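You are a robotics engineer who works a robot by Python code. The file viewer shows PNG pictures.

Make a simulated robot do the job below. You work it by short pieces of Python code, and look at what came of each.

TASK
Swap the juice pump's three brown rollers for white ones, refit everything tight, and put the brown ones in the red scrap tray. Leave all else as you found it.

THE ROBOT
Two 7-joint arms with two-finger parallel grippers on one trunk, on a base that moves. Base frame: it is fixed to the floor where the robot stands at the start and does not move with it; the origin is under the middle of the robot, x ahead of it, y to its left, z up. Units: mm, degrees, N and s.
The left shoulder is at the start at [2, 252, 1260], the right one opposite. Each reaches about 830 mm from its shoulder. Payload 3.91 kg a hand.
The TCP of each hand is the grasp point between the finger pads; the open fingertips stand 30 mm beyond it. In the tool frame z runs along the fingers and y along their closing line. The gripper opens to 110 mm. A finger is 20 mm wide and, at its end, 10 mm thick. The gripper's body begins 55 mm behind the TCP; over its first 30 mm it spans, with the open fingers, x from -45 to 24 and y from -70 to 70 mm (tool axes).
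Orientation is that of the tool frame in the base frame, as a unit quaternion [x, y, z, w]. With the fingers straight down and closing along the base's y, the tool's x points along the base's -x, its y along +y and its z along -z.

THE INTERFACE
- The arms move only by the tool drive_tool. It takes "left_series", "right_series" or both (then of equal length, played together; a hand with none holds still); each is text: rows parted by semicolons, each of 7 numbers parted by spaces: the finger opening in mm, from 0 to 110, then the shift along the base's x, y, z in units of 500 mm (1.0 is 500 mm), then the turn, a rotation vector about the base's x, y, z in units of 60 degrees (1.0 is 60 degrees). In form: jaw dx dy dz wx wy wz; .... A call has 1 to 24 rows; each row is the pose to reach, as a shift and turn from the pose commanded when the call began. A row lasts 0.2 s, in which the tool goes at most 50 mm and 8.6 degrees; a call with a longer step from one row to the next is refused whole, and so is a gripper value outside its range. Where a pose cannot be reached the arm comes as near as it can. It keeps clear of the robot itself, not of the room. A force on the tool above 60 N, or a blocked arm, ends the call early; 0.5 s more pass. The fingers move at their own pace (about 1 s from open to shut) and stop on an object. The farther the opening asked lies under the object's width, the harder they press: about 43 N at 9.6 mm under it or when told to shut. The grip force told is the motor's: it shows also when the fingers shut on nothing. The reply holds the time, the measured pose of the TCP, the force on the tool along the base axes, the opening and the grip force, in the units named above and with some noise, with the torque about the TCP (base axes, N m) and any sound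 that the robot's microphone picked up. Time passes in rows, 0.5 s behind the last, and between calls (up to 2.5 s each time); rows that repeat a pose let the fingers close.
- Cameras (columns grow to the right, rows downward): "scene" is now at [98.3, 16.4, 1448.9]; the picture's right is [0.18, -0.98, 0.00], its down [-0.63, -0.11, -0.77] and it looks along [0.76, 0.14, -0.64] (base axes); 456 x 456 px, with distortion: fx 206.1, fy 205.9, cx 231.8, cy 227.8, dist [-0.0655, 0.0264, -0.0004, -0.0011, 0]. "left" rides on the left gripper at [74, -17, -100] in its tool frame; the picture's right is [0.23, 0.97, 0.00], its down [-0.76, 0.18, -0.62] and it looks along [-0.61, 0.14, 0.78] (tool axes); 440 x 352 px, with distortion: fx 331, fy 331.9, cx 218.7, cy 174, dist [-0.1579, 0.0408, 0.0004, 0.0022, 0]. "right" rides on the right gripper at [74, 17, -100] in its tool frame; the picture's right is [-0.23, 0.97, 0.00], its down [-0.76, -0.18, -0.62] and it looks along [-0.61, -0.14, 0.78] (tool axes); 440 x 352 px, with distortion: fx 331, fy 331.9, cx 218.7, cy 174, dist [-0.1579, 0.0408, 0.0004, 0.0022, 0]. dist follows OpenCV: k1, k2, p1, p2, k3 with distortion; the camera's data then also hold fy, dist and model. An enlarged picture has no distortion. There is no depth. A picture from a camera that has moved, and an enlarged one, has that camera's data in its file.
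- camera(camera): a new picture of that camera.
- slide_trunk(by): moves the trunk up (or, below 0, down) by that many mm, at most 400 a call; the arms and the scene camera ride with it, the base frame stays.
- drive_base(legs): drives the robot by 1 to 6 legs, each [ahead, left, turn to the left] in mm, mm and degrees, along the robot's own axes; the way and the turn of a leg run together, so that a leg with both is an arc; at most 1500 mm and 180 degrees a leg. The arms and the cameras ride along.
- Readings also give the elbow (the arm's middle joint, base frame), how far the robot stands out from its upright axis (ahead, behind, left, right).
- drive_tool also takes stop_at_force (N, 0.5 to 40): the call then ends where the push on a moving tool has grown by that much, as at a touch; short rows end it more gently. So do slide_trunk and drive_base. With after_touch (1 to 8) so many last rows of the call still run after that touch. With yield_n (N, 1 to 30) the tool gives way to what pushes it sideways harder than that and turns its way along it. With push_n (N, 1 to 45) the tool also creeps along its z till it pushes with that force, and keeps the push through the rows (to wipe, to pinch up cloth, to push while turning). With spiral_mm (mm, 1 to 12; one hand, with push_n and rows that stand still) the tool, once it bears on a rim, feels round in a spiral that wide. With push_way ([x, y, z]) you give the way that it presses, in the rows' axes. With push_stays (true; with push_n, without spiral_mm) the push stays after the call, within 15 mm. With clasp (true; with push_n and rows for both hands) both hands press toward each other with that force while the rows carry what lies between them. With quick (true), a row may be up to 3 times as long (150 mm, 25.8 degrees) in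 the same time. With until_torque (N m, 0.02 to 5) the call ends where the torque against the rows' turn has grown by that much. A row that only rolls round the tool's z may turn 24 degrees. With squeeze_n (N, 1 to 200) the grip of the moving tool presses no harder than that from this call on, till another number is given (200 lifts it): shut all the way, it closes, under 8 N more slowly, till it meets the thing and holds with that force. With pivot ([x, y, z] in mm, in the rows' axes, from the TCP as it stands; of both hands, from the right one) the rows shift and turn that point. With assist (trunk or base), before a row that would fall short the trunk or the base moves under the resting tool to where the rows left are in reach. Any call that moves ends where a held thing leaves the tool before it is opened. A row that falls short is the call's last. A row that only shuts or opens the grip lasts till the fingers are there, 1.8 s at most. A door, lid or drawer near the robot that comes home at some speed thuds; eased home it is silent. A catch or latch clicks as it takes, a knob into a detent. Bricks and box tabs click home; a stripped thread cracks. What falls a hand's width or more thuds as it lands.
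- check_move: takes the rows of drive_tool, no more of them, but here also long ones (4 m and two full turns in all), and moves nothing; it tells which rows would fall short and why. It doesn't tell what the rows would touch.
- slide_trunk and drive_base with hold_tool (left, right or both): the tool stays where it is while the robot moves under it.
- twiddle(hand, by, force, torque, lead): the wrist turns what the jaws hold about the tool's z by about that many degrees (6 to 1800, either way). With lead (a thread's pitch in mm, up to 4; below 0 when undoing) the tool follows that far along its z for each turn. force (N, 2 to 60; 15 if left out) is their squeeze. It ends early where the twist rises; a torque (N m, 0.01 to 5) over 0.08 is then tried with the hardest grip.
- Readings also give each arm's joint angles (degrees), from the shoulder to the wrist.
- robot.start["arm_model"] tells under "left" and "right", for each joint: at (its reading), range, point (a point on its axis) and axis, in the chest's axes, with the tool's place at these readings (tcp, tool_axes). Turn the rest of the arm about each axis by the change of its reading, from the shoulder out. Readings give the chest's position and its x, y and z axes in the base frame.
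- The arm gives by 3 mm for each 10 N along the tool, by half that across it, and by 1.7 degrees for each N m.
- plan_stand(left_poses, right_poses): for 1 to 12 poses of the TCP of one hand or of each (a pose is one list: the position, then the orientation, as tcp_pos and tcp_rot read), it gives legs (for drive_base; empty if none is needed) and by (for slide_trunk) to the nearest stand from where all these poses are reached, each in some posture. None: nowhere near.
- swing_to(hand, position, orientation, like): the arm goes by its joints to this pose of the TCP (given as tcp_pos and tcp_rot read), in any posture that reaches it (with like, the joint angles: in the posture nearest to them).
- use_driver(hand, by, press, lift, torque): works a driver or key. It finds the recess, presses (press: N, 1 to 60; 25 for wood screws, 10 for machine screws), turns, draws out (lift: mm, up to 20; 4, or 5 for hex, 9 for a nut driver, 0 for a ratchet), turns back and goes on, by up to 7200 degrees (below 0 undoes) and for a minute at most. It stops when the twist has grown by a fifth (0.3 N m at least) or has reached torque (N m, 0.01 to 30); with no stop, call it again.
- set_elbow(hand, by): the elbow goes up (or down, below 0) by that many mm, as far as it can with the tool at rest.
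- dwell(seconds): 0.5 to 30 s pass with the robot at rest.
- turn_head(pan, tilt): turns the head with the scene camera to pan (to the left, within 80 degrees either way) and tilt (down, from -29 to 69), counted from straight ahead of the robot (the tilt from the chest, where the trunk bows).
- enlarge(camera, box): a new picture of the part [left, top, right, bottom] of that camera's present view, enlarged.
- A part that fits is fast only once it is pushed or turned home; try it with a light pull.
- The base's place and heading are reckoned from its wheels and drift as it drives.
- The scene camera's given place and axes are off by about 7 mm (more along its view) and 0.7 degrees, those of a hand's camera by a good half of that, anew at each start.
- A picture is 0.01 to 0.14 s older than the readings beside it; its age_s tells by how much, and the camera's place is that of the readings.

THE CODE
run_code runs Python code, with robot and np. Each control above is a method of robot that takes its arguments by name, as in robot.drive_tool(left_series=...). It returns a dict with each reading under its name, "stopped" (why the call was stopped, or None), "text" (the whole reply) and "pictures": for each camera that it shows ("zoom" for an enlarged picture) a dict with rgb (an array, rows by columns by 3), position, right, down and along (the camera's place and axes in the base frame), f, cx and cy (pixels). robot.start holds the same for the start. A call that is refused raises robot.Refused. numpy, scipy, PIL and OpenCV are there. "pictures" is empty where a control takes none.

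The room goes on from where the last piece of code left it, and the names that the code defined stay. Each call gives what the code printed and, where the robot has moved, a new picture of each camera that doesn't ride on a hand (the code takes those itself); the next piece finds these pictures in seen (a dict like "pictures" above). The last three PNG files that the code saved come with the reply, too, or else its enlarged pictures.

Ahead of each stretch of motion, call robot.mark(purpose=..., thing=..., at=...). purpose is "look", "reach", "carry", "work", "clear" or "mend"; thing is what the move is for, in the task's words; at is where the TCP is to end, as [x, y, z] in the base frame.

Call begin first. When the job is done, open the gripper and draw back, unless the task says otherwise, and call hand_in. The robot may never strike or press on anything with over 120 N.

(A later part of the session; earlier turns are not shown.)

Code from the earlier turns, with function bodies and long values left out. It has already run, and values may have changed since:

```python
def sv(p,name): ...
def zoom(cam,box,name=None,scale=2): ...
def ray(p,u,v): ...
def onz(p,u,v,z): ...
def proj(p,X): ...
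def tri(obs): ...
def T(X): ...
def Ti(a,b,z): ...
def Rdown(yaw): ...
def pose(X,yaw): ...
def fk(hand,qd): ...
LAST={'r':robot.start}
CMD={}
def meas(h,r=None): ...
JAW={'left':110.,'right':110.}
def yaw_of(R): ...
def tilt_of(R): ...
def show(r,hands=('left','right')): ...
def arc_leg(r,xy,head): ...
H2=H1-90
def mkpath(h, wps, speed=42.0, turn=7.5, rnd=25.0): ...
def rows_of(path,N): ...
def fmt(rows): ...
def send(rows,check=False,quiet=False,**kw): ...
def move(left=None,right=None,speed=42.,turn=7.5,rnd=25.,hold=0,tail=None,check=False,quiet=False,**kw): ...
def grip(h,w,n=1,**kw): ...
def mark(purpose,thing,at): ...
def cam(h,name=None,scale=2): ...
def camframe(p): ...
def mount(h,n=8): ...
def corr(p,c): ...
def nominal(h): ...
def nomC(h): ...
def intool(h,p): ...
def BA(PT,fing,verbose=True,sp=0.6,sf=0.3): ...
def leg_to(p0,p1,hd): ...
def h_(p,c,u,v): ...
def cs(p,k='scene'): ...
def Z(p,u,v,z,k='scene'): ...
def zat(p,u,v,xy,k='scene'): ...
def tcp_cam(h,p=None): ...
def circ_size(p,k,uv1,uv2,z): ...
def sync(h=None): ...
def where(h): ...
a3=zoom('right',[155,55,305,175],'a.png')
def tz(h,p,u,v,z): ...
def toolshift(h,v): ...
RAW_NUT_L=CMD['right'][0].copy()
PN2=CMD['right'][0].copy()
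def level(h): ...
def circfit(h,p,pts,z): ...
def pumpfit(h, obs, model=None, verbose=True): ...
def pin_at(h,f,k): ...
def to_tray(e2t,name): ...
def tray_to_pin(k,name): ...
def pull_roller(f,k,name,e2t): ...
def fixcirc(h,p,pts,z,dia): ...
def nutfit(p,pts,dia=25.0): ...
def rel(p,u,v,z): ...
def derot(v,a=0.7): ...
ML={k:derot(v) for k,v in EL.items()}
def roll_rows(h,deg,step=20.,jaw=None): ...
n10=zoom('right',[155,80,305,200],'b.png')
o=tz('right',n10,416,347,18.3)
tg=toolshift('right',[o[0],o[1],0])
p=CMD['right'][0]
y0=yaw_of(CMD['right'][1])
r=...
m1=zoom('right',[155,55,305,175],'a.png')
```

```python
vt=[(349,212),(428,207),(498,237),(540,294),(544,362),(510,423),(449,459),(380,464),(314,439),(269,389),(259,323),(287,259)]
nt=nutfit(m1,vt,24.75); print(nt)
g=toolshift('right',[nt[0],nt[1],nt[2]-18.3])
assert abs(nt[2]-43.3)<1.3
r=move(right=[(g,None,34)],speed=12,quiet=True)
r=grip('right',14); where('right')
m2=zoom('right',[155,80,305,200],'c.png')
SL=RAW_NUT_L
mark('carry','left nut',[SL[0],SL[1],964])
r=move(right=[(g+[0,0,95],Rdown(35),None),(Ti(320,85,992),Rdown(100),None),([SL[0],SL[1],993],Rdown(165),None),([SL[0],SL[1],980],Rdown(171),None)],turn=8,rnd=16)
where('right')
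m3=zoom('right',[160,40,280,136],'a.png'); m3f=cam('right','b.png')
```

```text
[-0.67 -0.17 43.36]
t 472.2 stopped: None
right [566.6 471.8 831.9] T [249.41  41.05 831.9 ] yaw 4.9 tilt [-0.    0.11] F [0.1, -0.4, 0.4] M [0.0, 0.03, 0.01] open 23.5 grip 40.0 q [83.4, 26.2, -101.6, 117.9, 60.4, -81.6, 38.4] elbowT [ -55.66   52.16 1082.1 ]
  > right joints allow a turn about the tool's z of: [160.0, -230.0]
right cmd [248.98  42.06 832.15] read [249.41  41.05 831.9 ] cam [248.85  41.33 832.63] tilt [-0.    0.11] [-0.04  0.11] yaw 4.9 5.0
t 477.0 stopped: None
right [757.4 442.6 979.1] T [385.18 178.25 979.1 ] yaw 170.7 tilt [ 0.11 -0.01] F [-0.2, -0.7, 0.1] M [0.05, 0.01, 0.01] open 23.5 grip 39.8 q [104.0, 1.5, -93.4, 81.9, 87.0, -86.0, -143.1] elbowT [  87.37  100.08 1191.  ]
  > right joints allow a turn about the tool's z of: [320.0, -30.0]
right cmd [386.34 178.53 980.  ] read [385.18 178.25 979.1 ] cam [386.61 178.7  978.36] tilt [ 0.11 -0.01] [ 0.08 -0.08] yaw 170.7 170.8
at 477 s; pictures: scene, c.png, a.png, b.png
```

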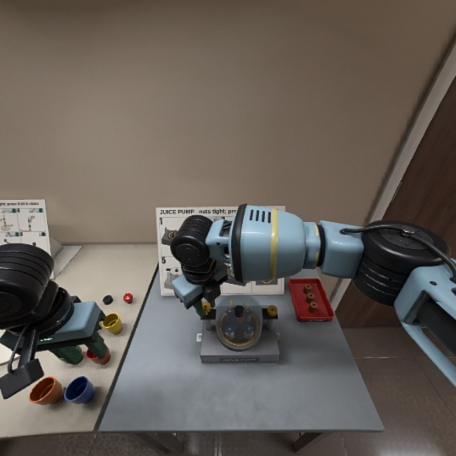

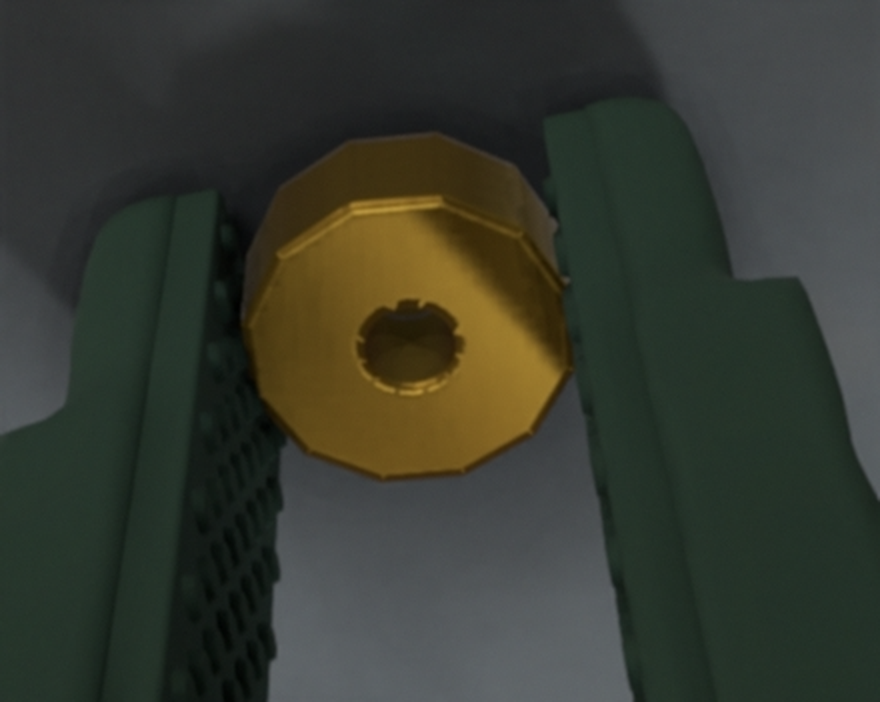

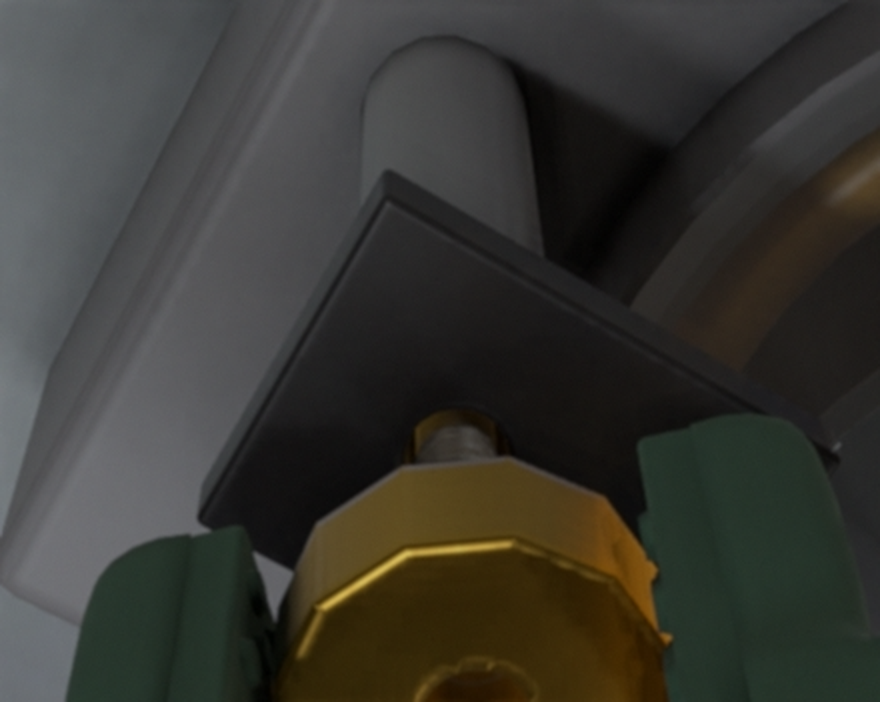

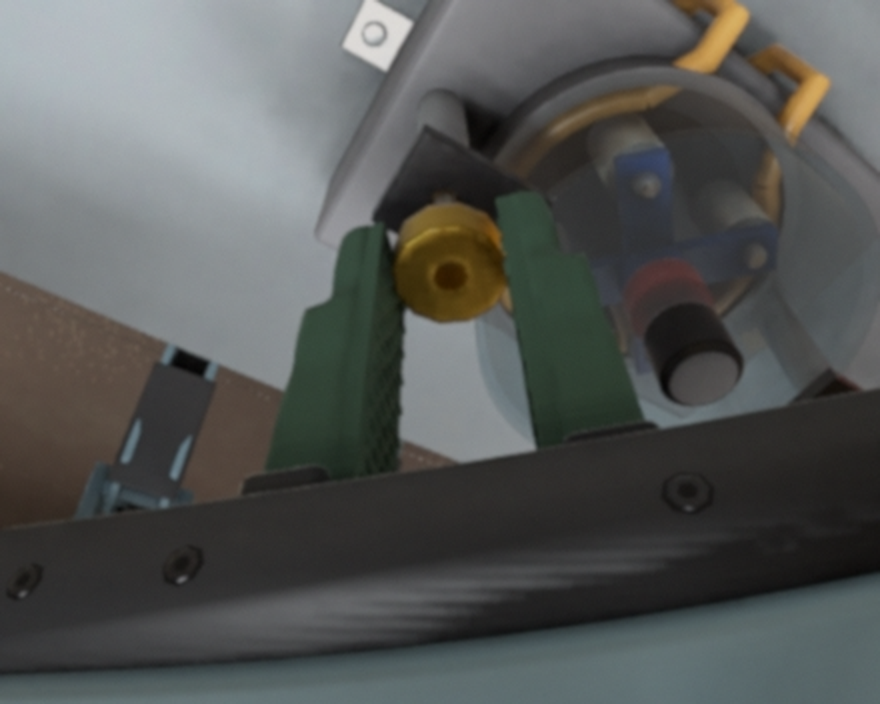

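```python
fs=pumpfit('right',[('ob',m3,388,199),('of',m3,201,522),('ib',m3,836,453),('BL',m3f,648,185),('knob',m3f,702,378)],model=ML)
print('stud in tool',CMD['right'][1].inv().apply(fs[:3]))
for z in (50,51,52): print(z,fixcirc('right',m3,[(408,450),(425,418),(458,408),(492,417),(512,450)],z,8.2))
```

```text
rel [  1.08   0.57 -51.19] inT 1.21 0.18 yaw 0.79 res [0.29 0.44 0.51 0.75 0.7 ] abs [387.55 178.71 928.81]
stud in tool [ 0.97 -0.74 51.19]
50 (array([ 1.29, -0.2 ]), array([-0.31,  0.09,  0.05,  0.03, -0.28]))
51 (array([ 0.84, -0.29]), array([-0.3 ,  0.09,  0.04,  0.03, -0.26]))
52 (array([ 0.39, -0.38]), array([-0.28,  0.09,  0.03,  0.03, -0.24]))
at 477 s; pictures: none, as the robot has not moved
```

```python
tg=toolshift('right',[0.95,-0.9,0])
r=move(right=[(tg+[0,0,-1.5],None,None),(tg+[0,0,-21],None,None)],speed=2.5,rnd=0,stop_at_force=4)
where('right'); sank=tg[2]-CMD['right'][0][2]; print('sank',sank)
m4=zoom('right',[155,80,305,200],'a.png')
assert sank>13
mark('work','left nut',CMD['right'][0]+[0,0,-4])
r=send({'right':roll_rows('right',300)},push_n=4,until_torque=0.25)
where('right')
m5=zoom('right',[155,80,305,200],'b.png')
```

```text
t 479.2 stopped: stopped in row 9 (right hand): the force on the tool changed by as much as was asked; the commanded pose now lies on the row's line, as far along as the tool got
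right [758.7 443.2 965.5] T [386.59 178.54 965.5 ] yaw 170.6 tilt [-0.02 -0.23] F [0.5, -0.6, 0.3] M [-0.05, 0.03, -0.02] open 23.5 grip 39.7 q [102.7, 1.2, -94.2, 81.1, 85.7, -85.1, -143.1] elbowT [  88.02   98.7  1182.4 ]
  > right joints allow a turn about the tool's z of: [330.0, -20.0]
  > stopped in row 9 (right hand): the force on the tool changed by as much as was asked; the commanded pose now lies on the row's line, as far along as the tool got
right cmd [386.   178.57 964.9 ] read [386.59 178.54 965.5 ] cam [385.42 178.6  964.3 ] tilt [-0.02 -0.23] [-0.03 -0.26] yaw 170.6 170.6
sank 15.097978675418062
t 483.1 stopped: None
right [759.5 444.  963.3] T [387.7  178.38 963.3 ] yaw -129.2 tilt [-0.41  0.06] F [3.8, -2.8, 2.3] M [-0.01, 0.02, 0.02] open 23.5 grip 39.9 q [82.3, -2.2, -68.1, 80.7, 60.4, -106.5, 150.0] elbowT [ 107.3    72.41 1083.1 ]
  > right joints allow a turn about the tool's z of: [30.0, -320.0]
right cmd [387.5  178.86 963.03] read [387.7  178.38 963.3 ] cam [387.3  179.35 962.77] tilt [-0.41  0.06] [-0.35 -0.  ] yaw -129.2 -129.2
at 483 s; pictures: scene, a.png, b.png
```

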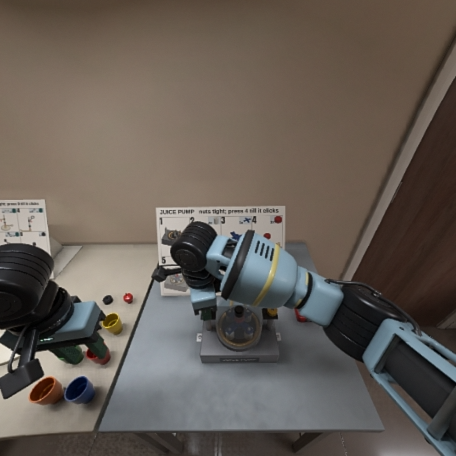

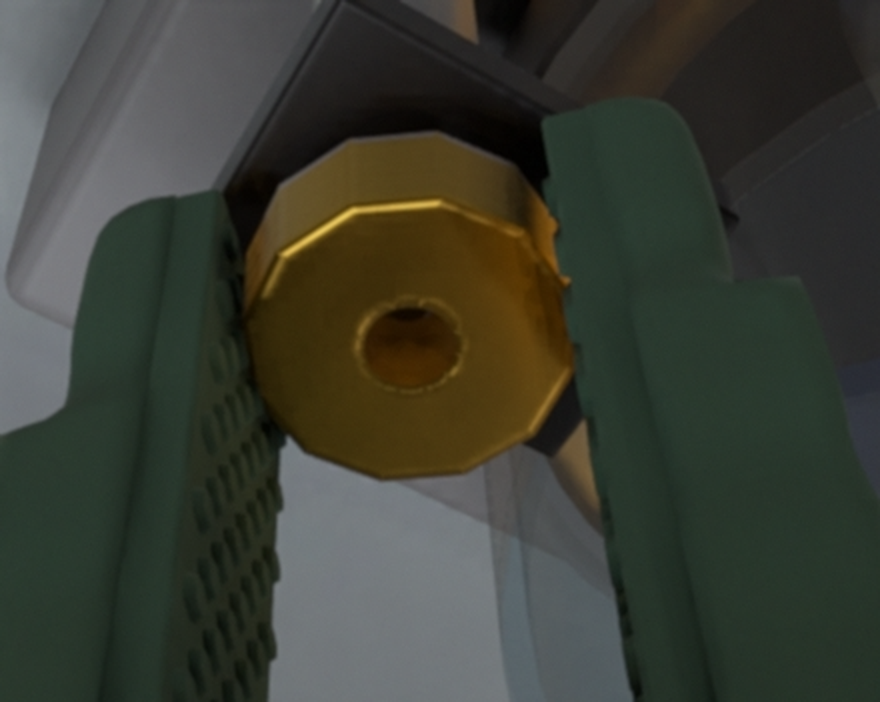

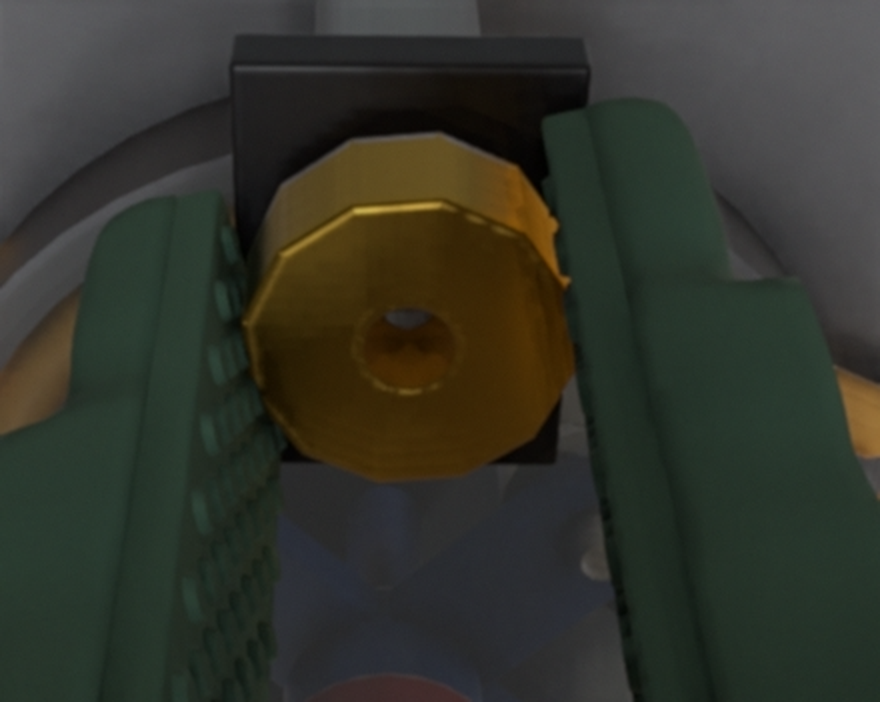

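```python
def windback(deg=300,shift=(0,0,0)):
    rows=[[33,*shift,0,0,0]]+[[33,*shift,*x[4:]] for x in roll_rows('right',-deg,step=22,jaw=33)]
    grip('right',33,quiet=True)
    if np.any(shift): send({'right':[[33,*shift,0,0,0]]},quiet=True)
    return send({'right':roll_rows('right',-deg,step=22,jaw=33)},quiet=True)
def stroke(deg=300):
    grip('right',17,quiet=True)
    return send({'right':roll_rows('right',deg,step=20,jaw=17)},push_n=2,until_torque=0.2)
r=windback(300,(0.5,-0.4,0)); show(r,['right'])
r=stroke(); where('right')
m6=zoom('right',[155,80,305,200],'a.png')
```

```text
t 487.9 stopped: None
right [759.1 443.5 962.1] T [387.09 178.54 962.1 ] yaw 170.9 tilt [-0.36 -0.2 ] F [-0.6, 0.0, -0.8] M [0.04, 0.04, 0.0] open 33.5 grip 0.0 q [99.4, 1.0, -90.7, 80.6, 82.2, -88.4, -144.1] elbowT [  91.03   96.32 1165.8 ]
  > right joints allow a turn about the tool's z of: [330.0, -20.0]
t 492.9 stopped: None
right [758.  443.5 960.9] T [386.2  177.88 960.9 ] yaw -129.1 tilt [-0.26  0.  ] F [1.1, 0.3, 2.8] M [0.03, 0.0, 0.03] open 23.5 grip 25.9 q [75.0, -5.5, -59.0, 80.5, 49.2, -112.8, 144.6] elbowT [ 124.02   54.93 1052.4 ]
  > right joints allow a turn about the tool's z of: [30.0, -320.0]
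right cmd [386.1  178.84 961.48] read [386.2  177.88 960.9 ] cam [386.   179.79 962.06] tilt [-0.26  0.  ] [-0.17  0.02] yaw -129.1 -128.9
at 493 s; pictures: scene, a.png
```

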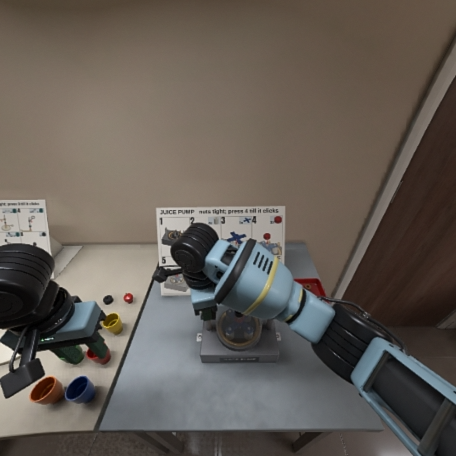

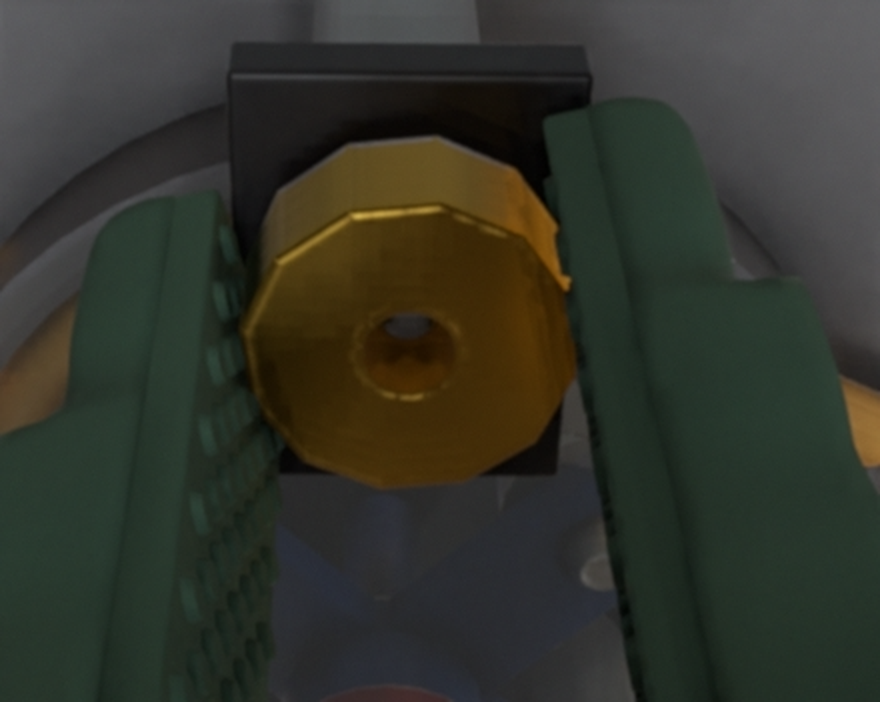

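```python
def stroke(deg=300):
    grip('right',17,quiet=True)
    return send({'right':roll_rows('right',deg,step=20,jaw=17)},until_torque=0.2)
r=windback(300,(0,0,0)); show(r,['right'])
r=robot.set_elbow(hand='right',by=80); LAST['r']=r; show(r,['right'])
r=stroke(); where('right')
assert not r['stopped']
r=windback(300); show(r,['right'])
r=stroke(); where('right')
m7=zoom('right',[155,80,305,200],'a.png')
```

```text
t 496.7 stopped: None
right [760.  444.8 962. ] T [388.58 178.03 962.  ] yaw 170.8 tilt [-0.45  0.15] F [-0.3, -0.9, -0.3] M [-0.01, -0.02, -0.01] open 32.6 grip 0.2 q [98.6, 1.1, -89.8, 80.4, 81.7, -88.8, -144.3] elbowT [  89.17   95.81 1162.5 ]
  > right joints allow a turn about the tool's z of: [330.0, -20.0]
t 497.8 stopped: None
right [760.2 444.8 961.6] T [388.74 178.15 961.6 ] yaw 170.7 tilt [-0.34  0.03] F [0.5, 0.2, 0.4] M [-0.01, 0.05, -0.01] open 32.6 grip 0.1 q [114.3, -1.7, -109.9, 80.4, 100.8, -71.9, -144.4] elbowT [ 103.88   98.14 1243.2 ]
t 502.4 stopped: None
right [759.1 443.3 960.9] T [386.97 178.7  960.9 ] yaw -129.1 tilt [-0.05  0.1 ] F [0.0, -0.8, -2.4] M [-0.02, -0.05, -0.02] open 22.3 grip 24.2 q [126.5, -7.9, -126.2, 80.8, 119.4, -57.7, 150.0] elbowT [ 136.9    80.68 1304.7 ]
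  > right joints allow a turn about the tool's z of: [20.0, -320.0]
right cmd [386.1  178.84 961.48] read [386.97 178.7  960.9 ] cam [386.15 178.86 960.23] tilt [-0.05  0.1 ] [-0.2  -0.02] yaw -129.1 -129.0
t 506.9 stopped: None
right [758.5 444.7 961.5] T [387.32 177.22 961.5 ] yaw 171.2 tilt [-0.37 -0.32] F [-0.2, 0.5, -0.3] M [0.0, -0.03, -0.03] open 33.5 grip 0.1 q [111.3, -0.9, -106.1, 80.4, 96.8, -75.3, -144.1] elbowT [  98.13   99.35 1230.6 ]
  > right joints allow a turn about the tool's z of: [320.0, -20.0]
t 510.8 stopped: None
right [759.  442.5 961.4] T [386.41 179.28 961.4 ] yaw -129.2 tilt [-0.36 -0.3 ] F [1.3, -1.6, 0.0] M [0.03, -0.03, -0.01] open 23.6 grip 26.9 q [126.2, -7.8, -125.7, 80.8, 118.5, -58.4, 150.7] elbowT [ 134.93   79.97 1298.9 ]
  > right joints allow a turn about the tool's z of: [20.0, -320.0]
right cmd [386.1  178.84 961.48] read [386.41 179.28 961.4 ] cam [387.6  179.32 960.2 ] tilt [-0.36 -0.3 ] [-0.34 -0.17] yaw -129.2 -129.2
at 511 s; pictures: scene, a.png
```

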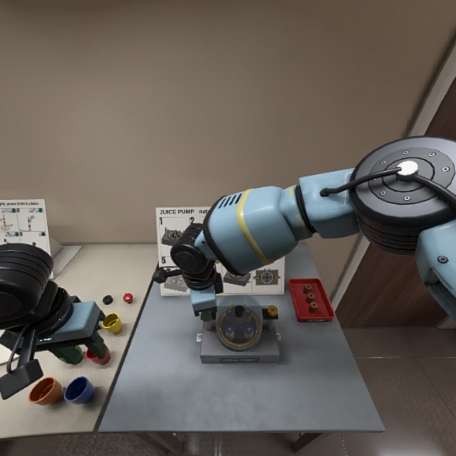

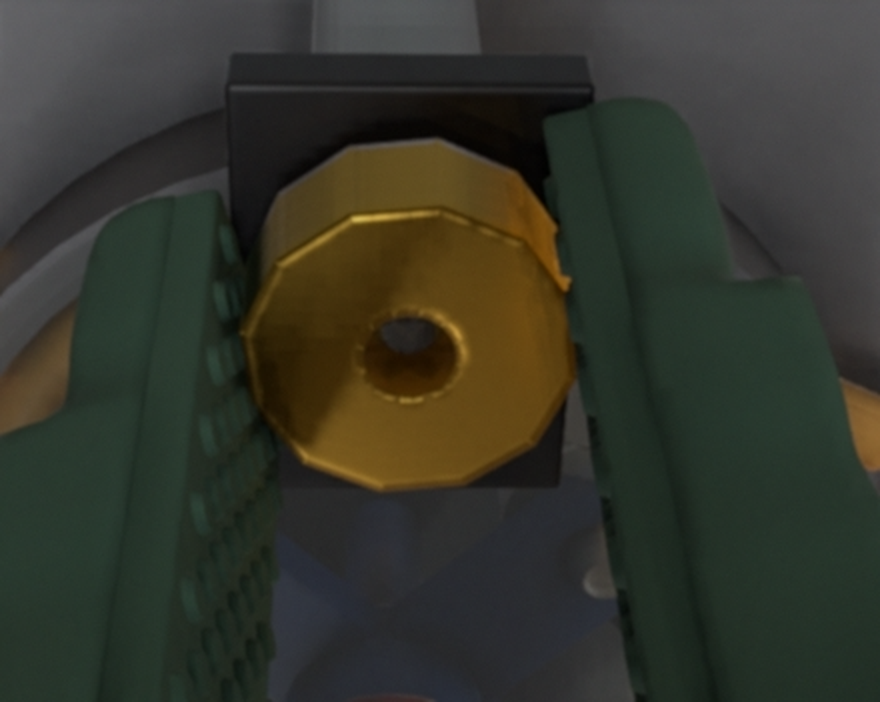

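```python
r=robot.twiddle(hand='right',by=720,force=20,torque=0.4,lead=1.0); LAST['r']=r; show(r,['right'])
where('right')
m8=zoom('right',[155,80,305,200],'a.png')
```

```text
t 559.3 stopped: None
right [758.5 444.1 961. ] T [386.96 177.7  961.  ] yaw -128.4 tilt [-0.41  0.06] F [-1.2, 0.5, 0.3] M [-0.01, 0.01, -0.02] open 38.0 grip 0.1 q [72.8, -7.1, -55.6, 80.6, 44.9, -115.4, 141.6] elbowT [ 130.34   46.42 1041.2 ]
  > fingers rolled: 720.0
  > strokes: 5
right cmd [386.1  178.84 961.48] read [386.96 177.7  961.  ] cam [386.2  179.71 961.23] tilt [-0.41  0.06] [-0.39  0.1 ] yaw -128.4 -128.2
at 559 s; pictures: scene, a.png
```

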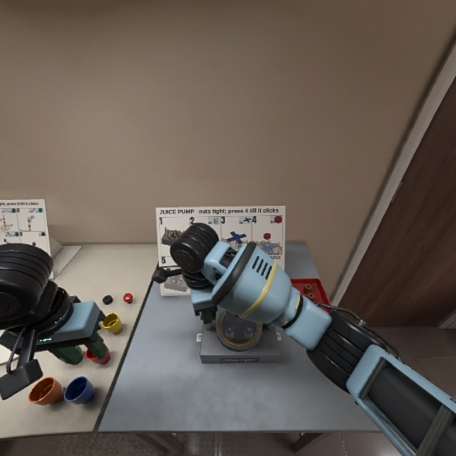

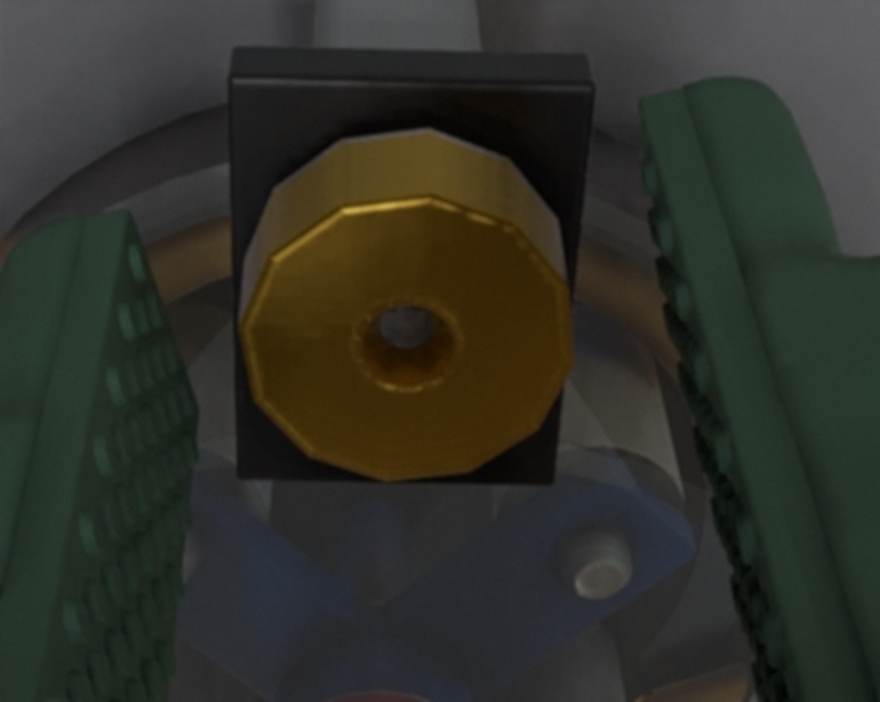

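```python
r=robot.set_elbow(hand='right',by=110); LAST['r']=r; show(r,['right'])
sync('right'); JAW['right']=38.
m9=zoom('right',[155,80,305,200],'b.png')
vt=[(343,205),(431,197),(514,226),(574,360),(470,471),(389,479),(310,457),(243,332),(273,257)]
P=np.array([tz('right',m8,u,v,18.5) for u,v in vt]); c0=circfit('right',m8,vt,18.5); print(c0)
print('vertex angles in tool',np.degrees(np.arctan2(P[:,1]-c0[0][1],P[:,0]-c0[0][0]))%30)
vt=[(353,213),(441,209),(523,243),(466,484),(384,491),(303,461),(245,335),(277,265)]
P=np.array([tz('right',m7,u,v,17.5) for u,v in vt]); c1_=circfit('right',m7,vt,17.5)
print('before',np.degrees(np.arctan2(P[:,1]-c1_[0][1],P[:,0]-c1_[0][0]))%30)
vt=[(248,340),(543,342),(398,202),(393,465),(323,221),(473,221),(322,449),(462,451)]
P=np.array([tz('right',a3,u,v,42) for u,v in vt]); c1_=circfit('right',a3,vt,42)
ang=np.degrees(np.arctan2(P[:,1]-c1_[0][1],P[:,0]-c1_[0][0]))%30; print('original (tool yaw -38.4)',ang)
```

```text
t 560.8 stopped: None
right [758.4 444.3 960.6] T [387.   177.48 960.6 ] yaw -128.4 tilt [-0.41  0.06] F [-0.1, -0.1, 0.6] M [-0.02, -0.03, 0.01] open 38.0 grip 0.1 q [94.8, 0.9, -84.8, 80.5, 76.8, -93.0, 154.2] elbowT [  88.42   93.64 1144.4 ]
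(array([-0.19,  0.11, 18.5 ]), np.float64(24.86459362458933), np.float64(0.10861862968073378))
vertex angles in tool [21.11 19.86 19.53 18.93 20.06 19.77 19.9  18.96 20.71]
before [23.94 22.35 22.53 22.4  22.19 24.19 22.31 22.21]
original (tool yaw -38.4) [13.4  13.99 13.71 13.95 14.21 13.2  14.34 14.61]
at 561 s; pictures: scene, b.png
```

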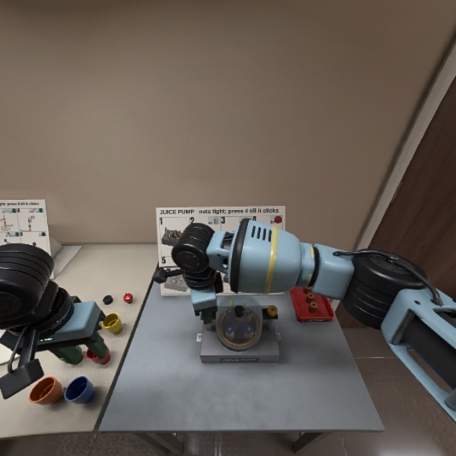

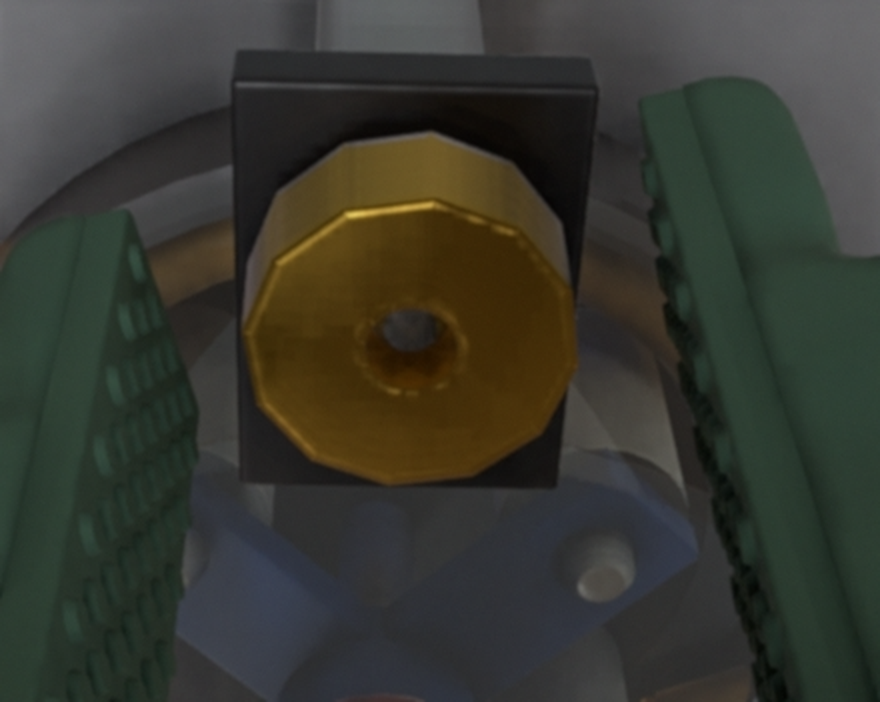

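```python
mark('work','left nut',CMD['right'][0])
tg=toolshift('right',[-0.3,0.4,0]); tg[2]=961.2
r=move(right=[(tg,Rdown(yaw_of(CMD['right'][1])+25),33)],turn=8,quiet=True)
r=grip('right',10); y0=yaw_of(meas('right')[1])
ma=zoom('right',[155,80,305,200],'b.png')
r=send({'right':roll_rows('right',10,step=0.7,jaw=10)},until_torque=0.4)
where('right'); print('turned',y0-yaw_of(meas('right')[1]))
mb=zoom('right',[155,80,305,200],'a.png')
```

```text
t 562.9 stopped: None
right [758.5 441.7 959.7] T [385.53 179.63 959.7 ] yaw -103.5 tilt [ 0.23 -0.11] F [-0.4, 0.4, 0.3] M [-0.06, 0.0, -0.07] open 23.0 grip 43.5 q [96.1, 1.5, -86.5, 81.2, 78.1, -91.2, 129.9] elbowT [  89.31   95.29 1149.  ]
  > right joints allow a turn about the tool's z of: [40.0, -300.0]
t 567.6 stopped: None
right [758.4 441.8 959.8] T [385.51 179.49 959.8 ] yaw -112.6 tilt [0. 0.] F [-0.8, -1.3, 0.9] M [0.04, -0.01, 0.44] open 22.3 grip 42.8 q [95.5, 1.3, -85.7, 80.9, 77.5, -92.0, 138.8] elbowT [  90.97   95.9  1145.5 ]
  > right joints allow a turn about the tool's z of: [30.0, -310.0]
right cmd [386.48 178.94 961.2 ] read [385.51 179.49 959.8 ] cam [385.6  179.96 961.27] tilt [0. 0.] [ 0.11 -0.14] yaw -112.6 -112.6
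turned 9.102006907957616
at 568 s; pictures: scene, b.png, a.png
```

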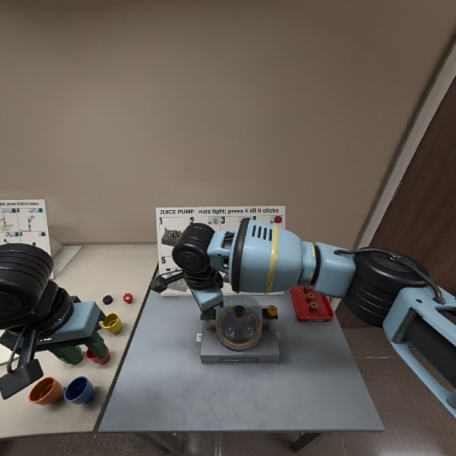

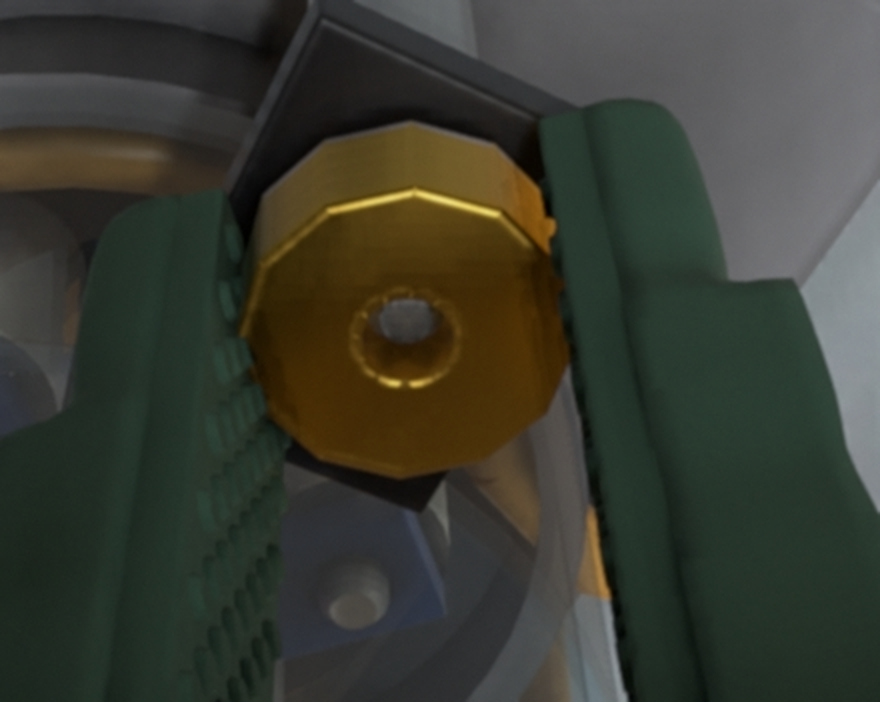

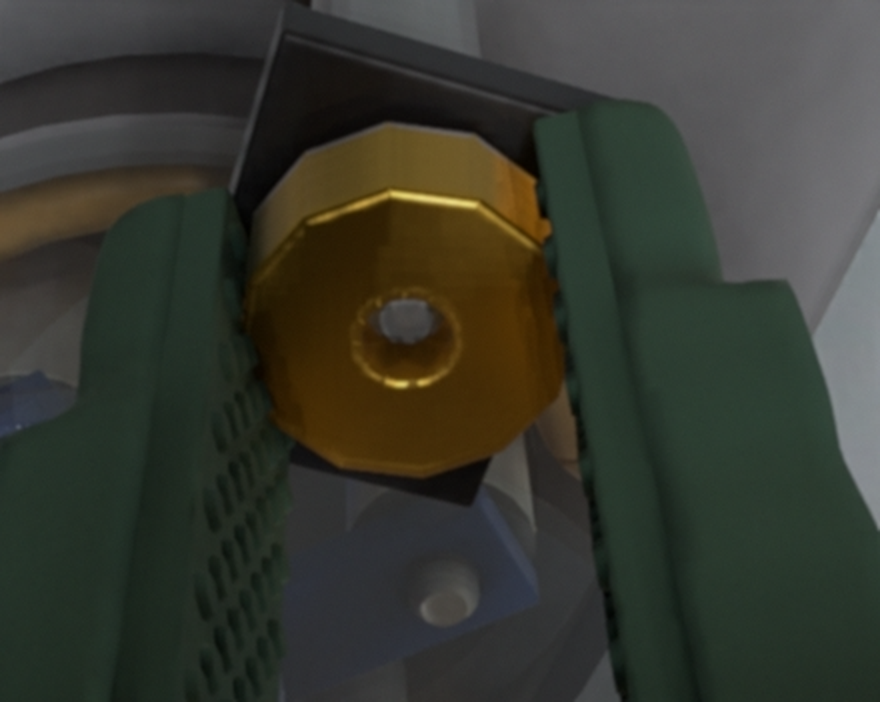

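```python
p=CMD['right'][0]
mark('clear','left nut',Ti(20,20,1020))
r=grip('right',42,quiet=True)
y=yaw_of(CMD['right'][1])
r=move(right=[(p+[0,0,45],Rdown(y+3),50),(Ti(250,90,1025),Rdown(-85),80),(Ti(20,20,1020),Rdown(H2),100)],left=[(None,None,100)],rnd=25)
fa=zoom('scene',[192,280,288,376],'a.png'); fb=zoom('scene',[280,268,344,332],'b.png'); fc=zoom('scene',[188,300,232,344],'c.png')
```

```text
t 571.6 stopped: None
left [ 844.6  667.1 1019.5] T [ 589.04   50.   1019.5 ] yaw -43.4 tilt [-0.08 -0.21] F [-0.3, 0.7, -0.6] M [0.01, -0.01, 0.01] open 99.4 grip 0.1 q [92.5, 67.3, -74.1, 137.5, 87.6, -95.3, 78.8] elbowT [ 866.06  -88.56 1181.9 ]
right [ 370.7  352.4 1019.8] T [  20.95   20.11 1019.8 ] yaw -53.5 tilt [0.15 0.31] F [-0.6, 0.8, 0.1] M [0.04, -0.02, 0.0] open 100.3 grip 0.1 q [92.5, 76.5, -74.8, 143.8, 88.8, -93.0, 67.4] elbowT [-252.14 -124.39 1194.5 ]
  > left joints allow a turn about the tool's z of: [250.0, -90.0]
  > right joints allow a turn about the tool's z of: [100.0, -240.0]
at 572 s; pictures: scene, a.png, b.png, c.png
```

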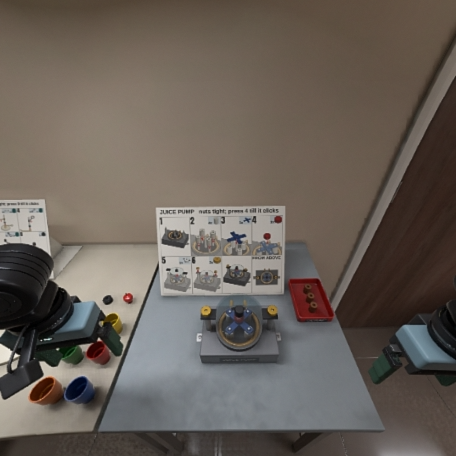

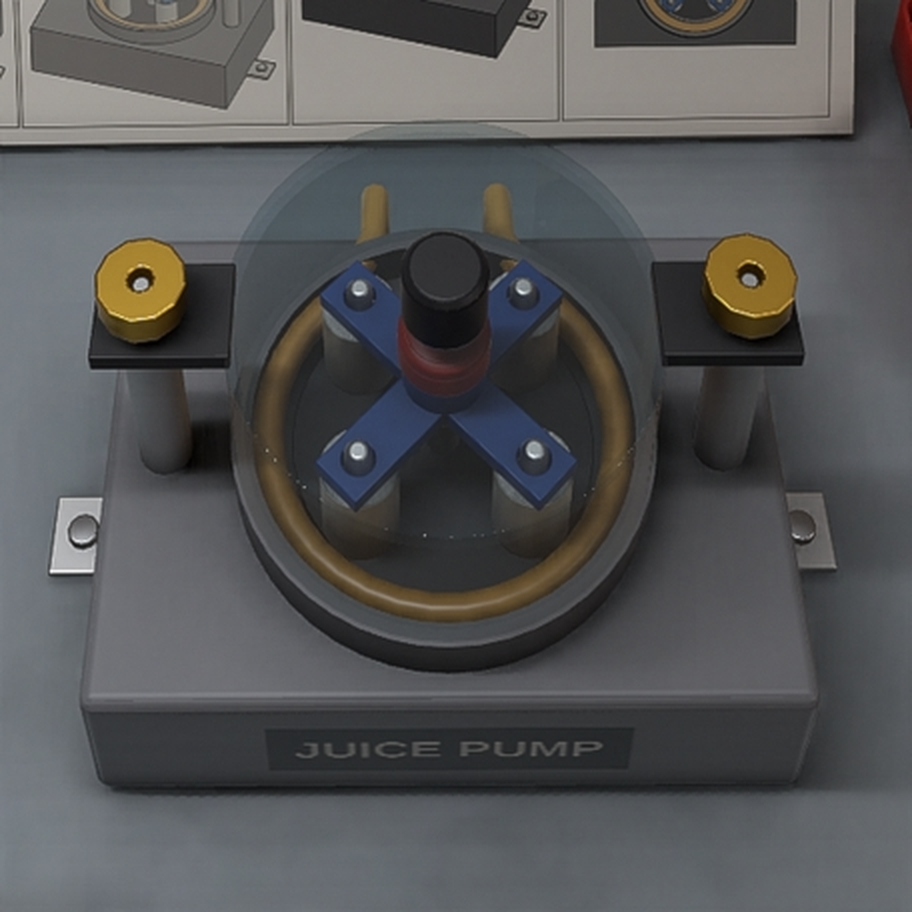

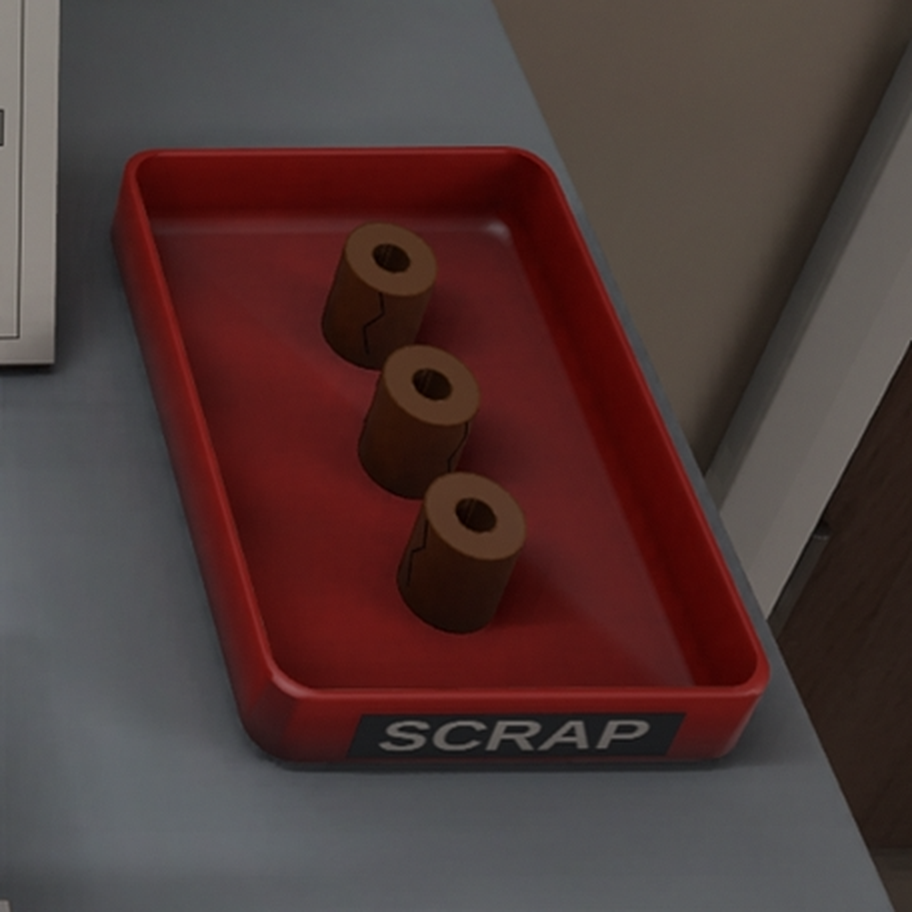

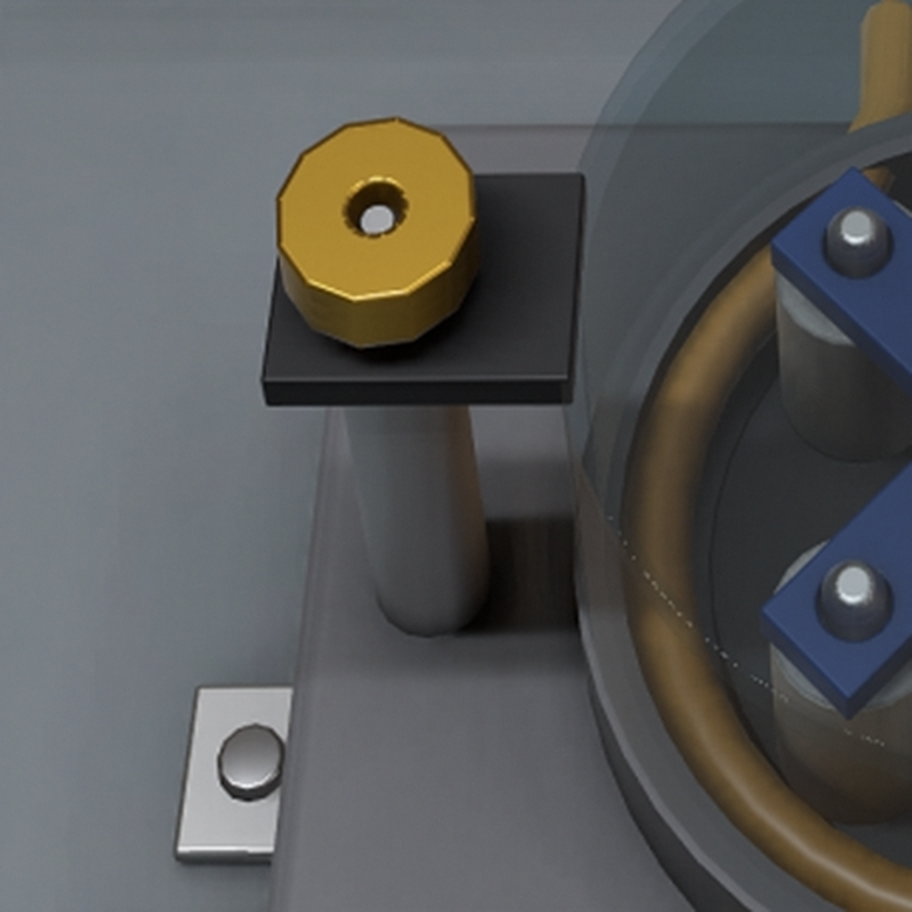

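Request:
hand_in()

```text
Handed in.
```

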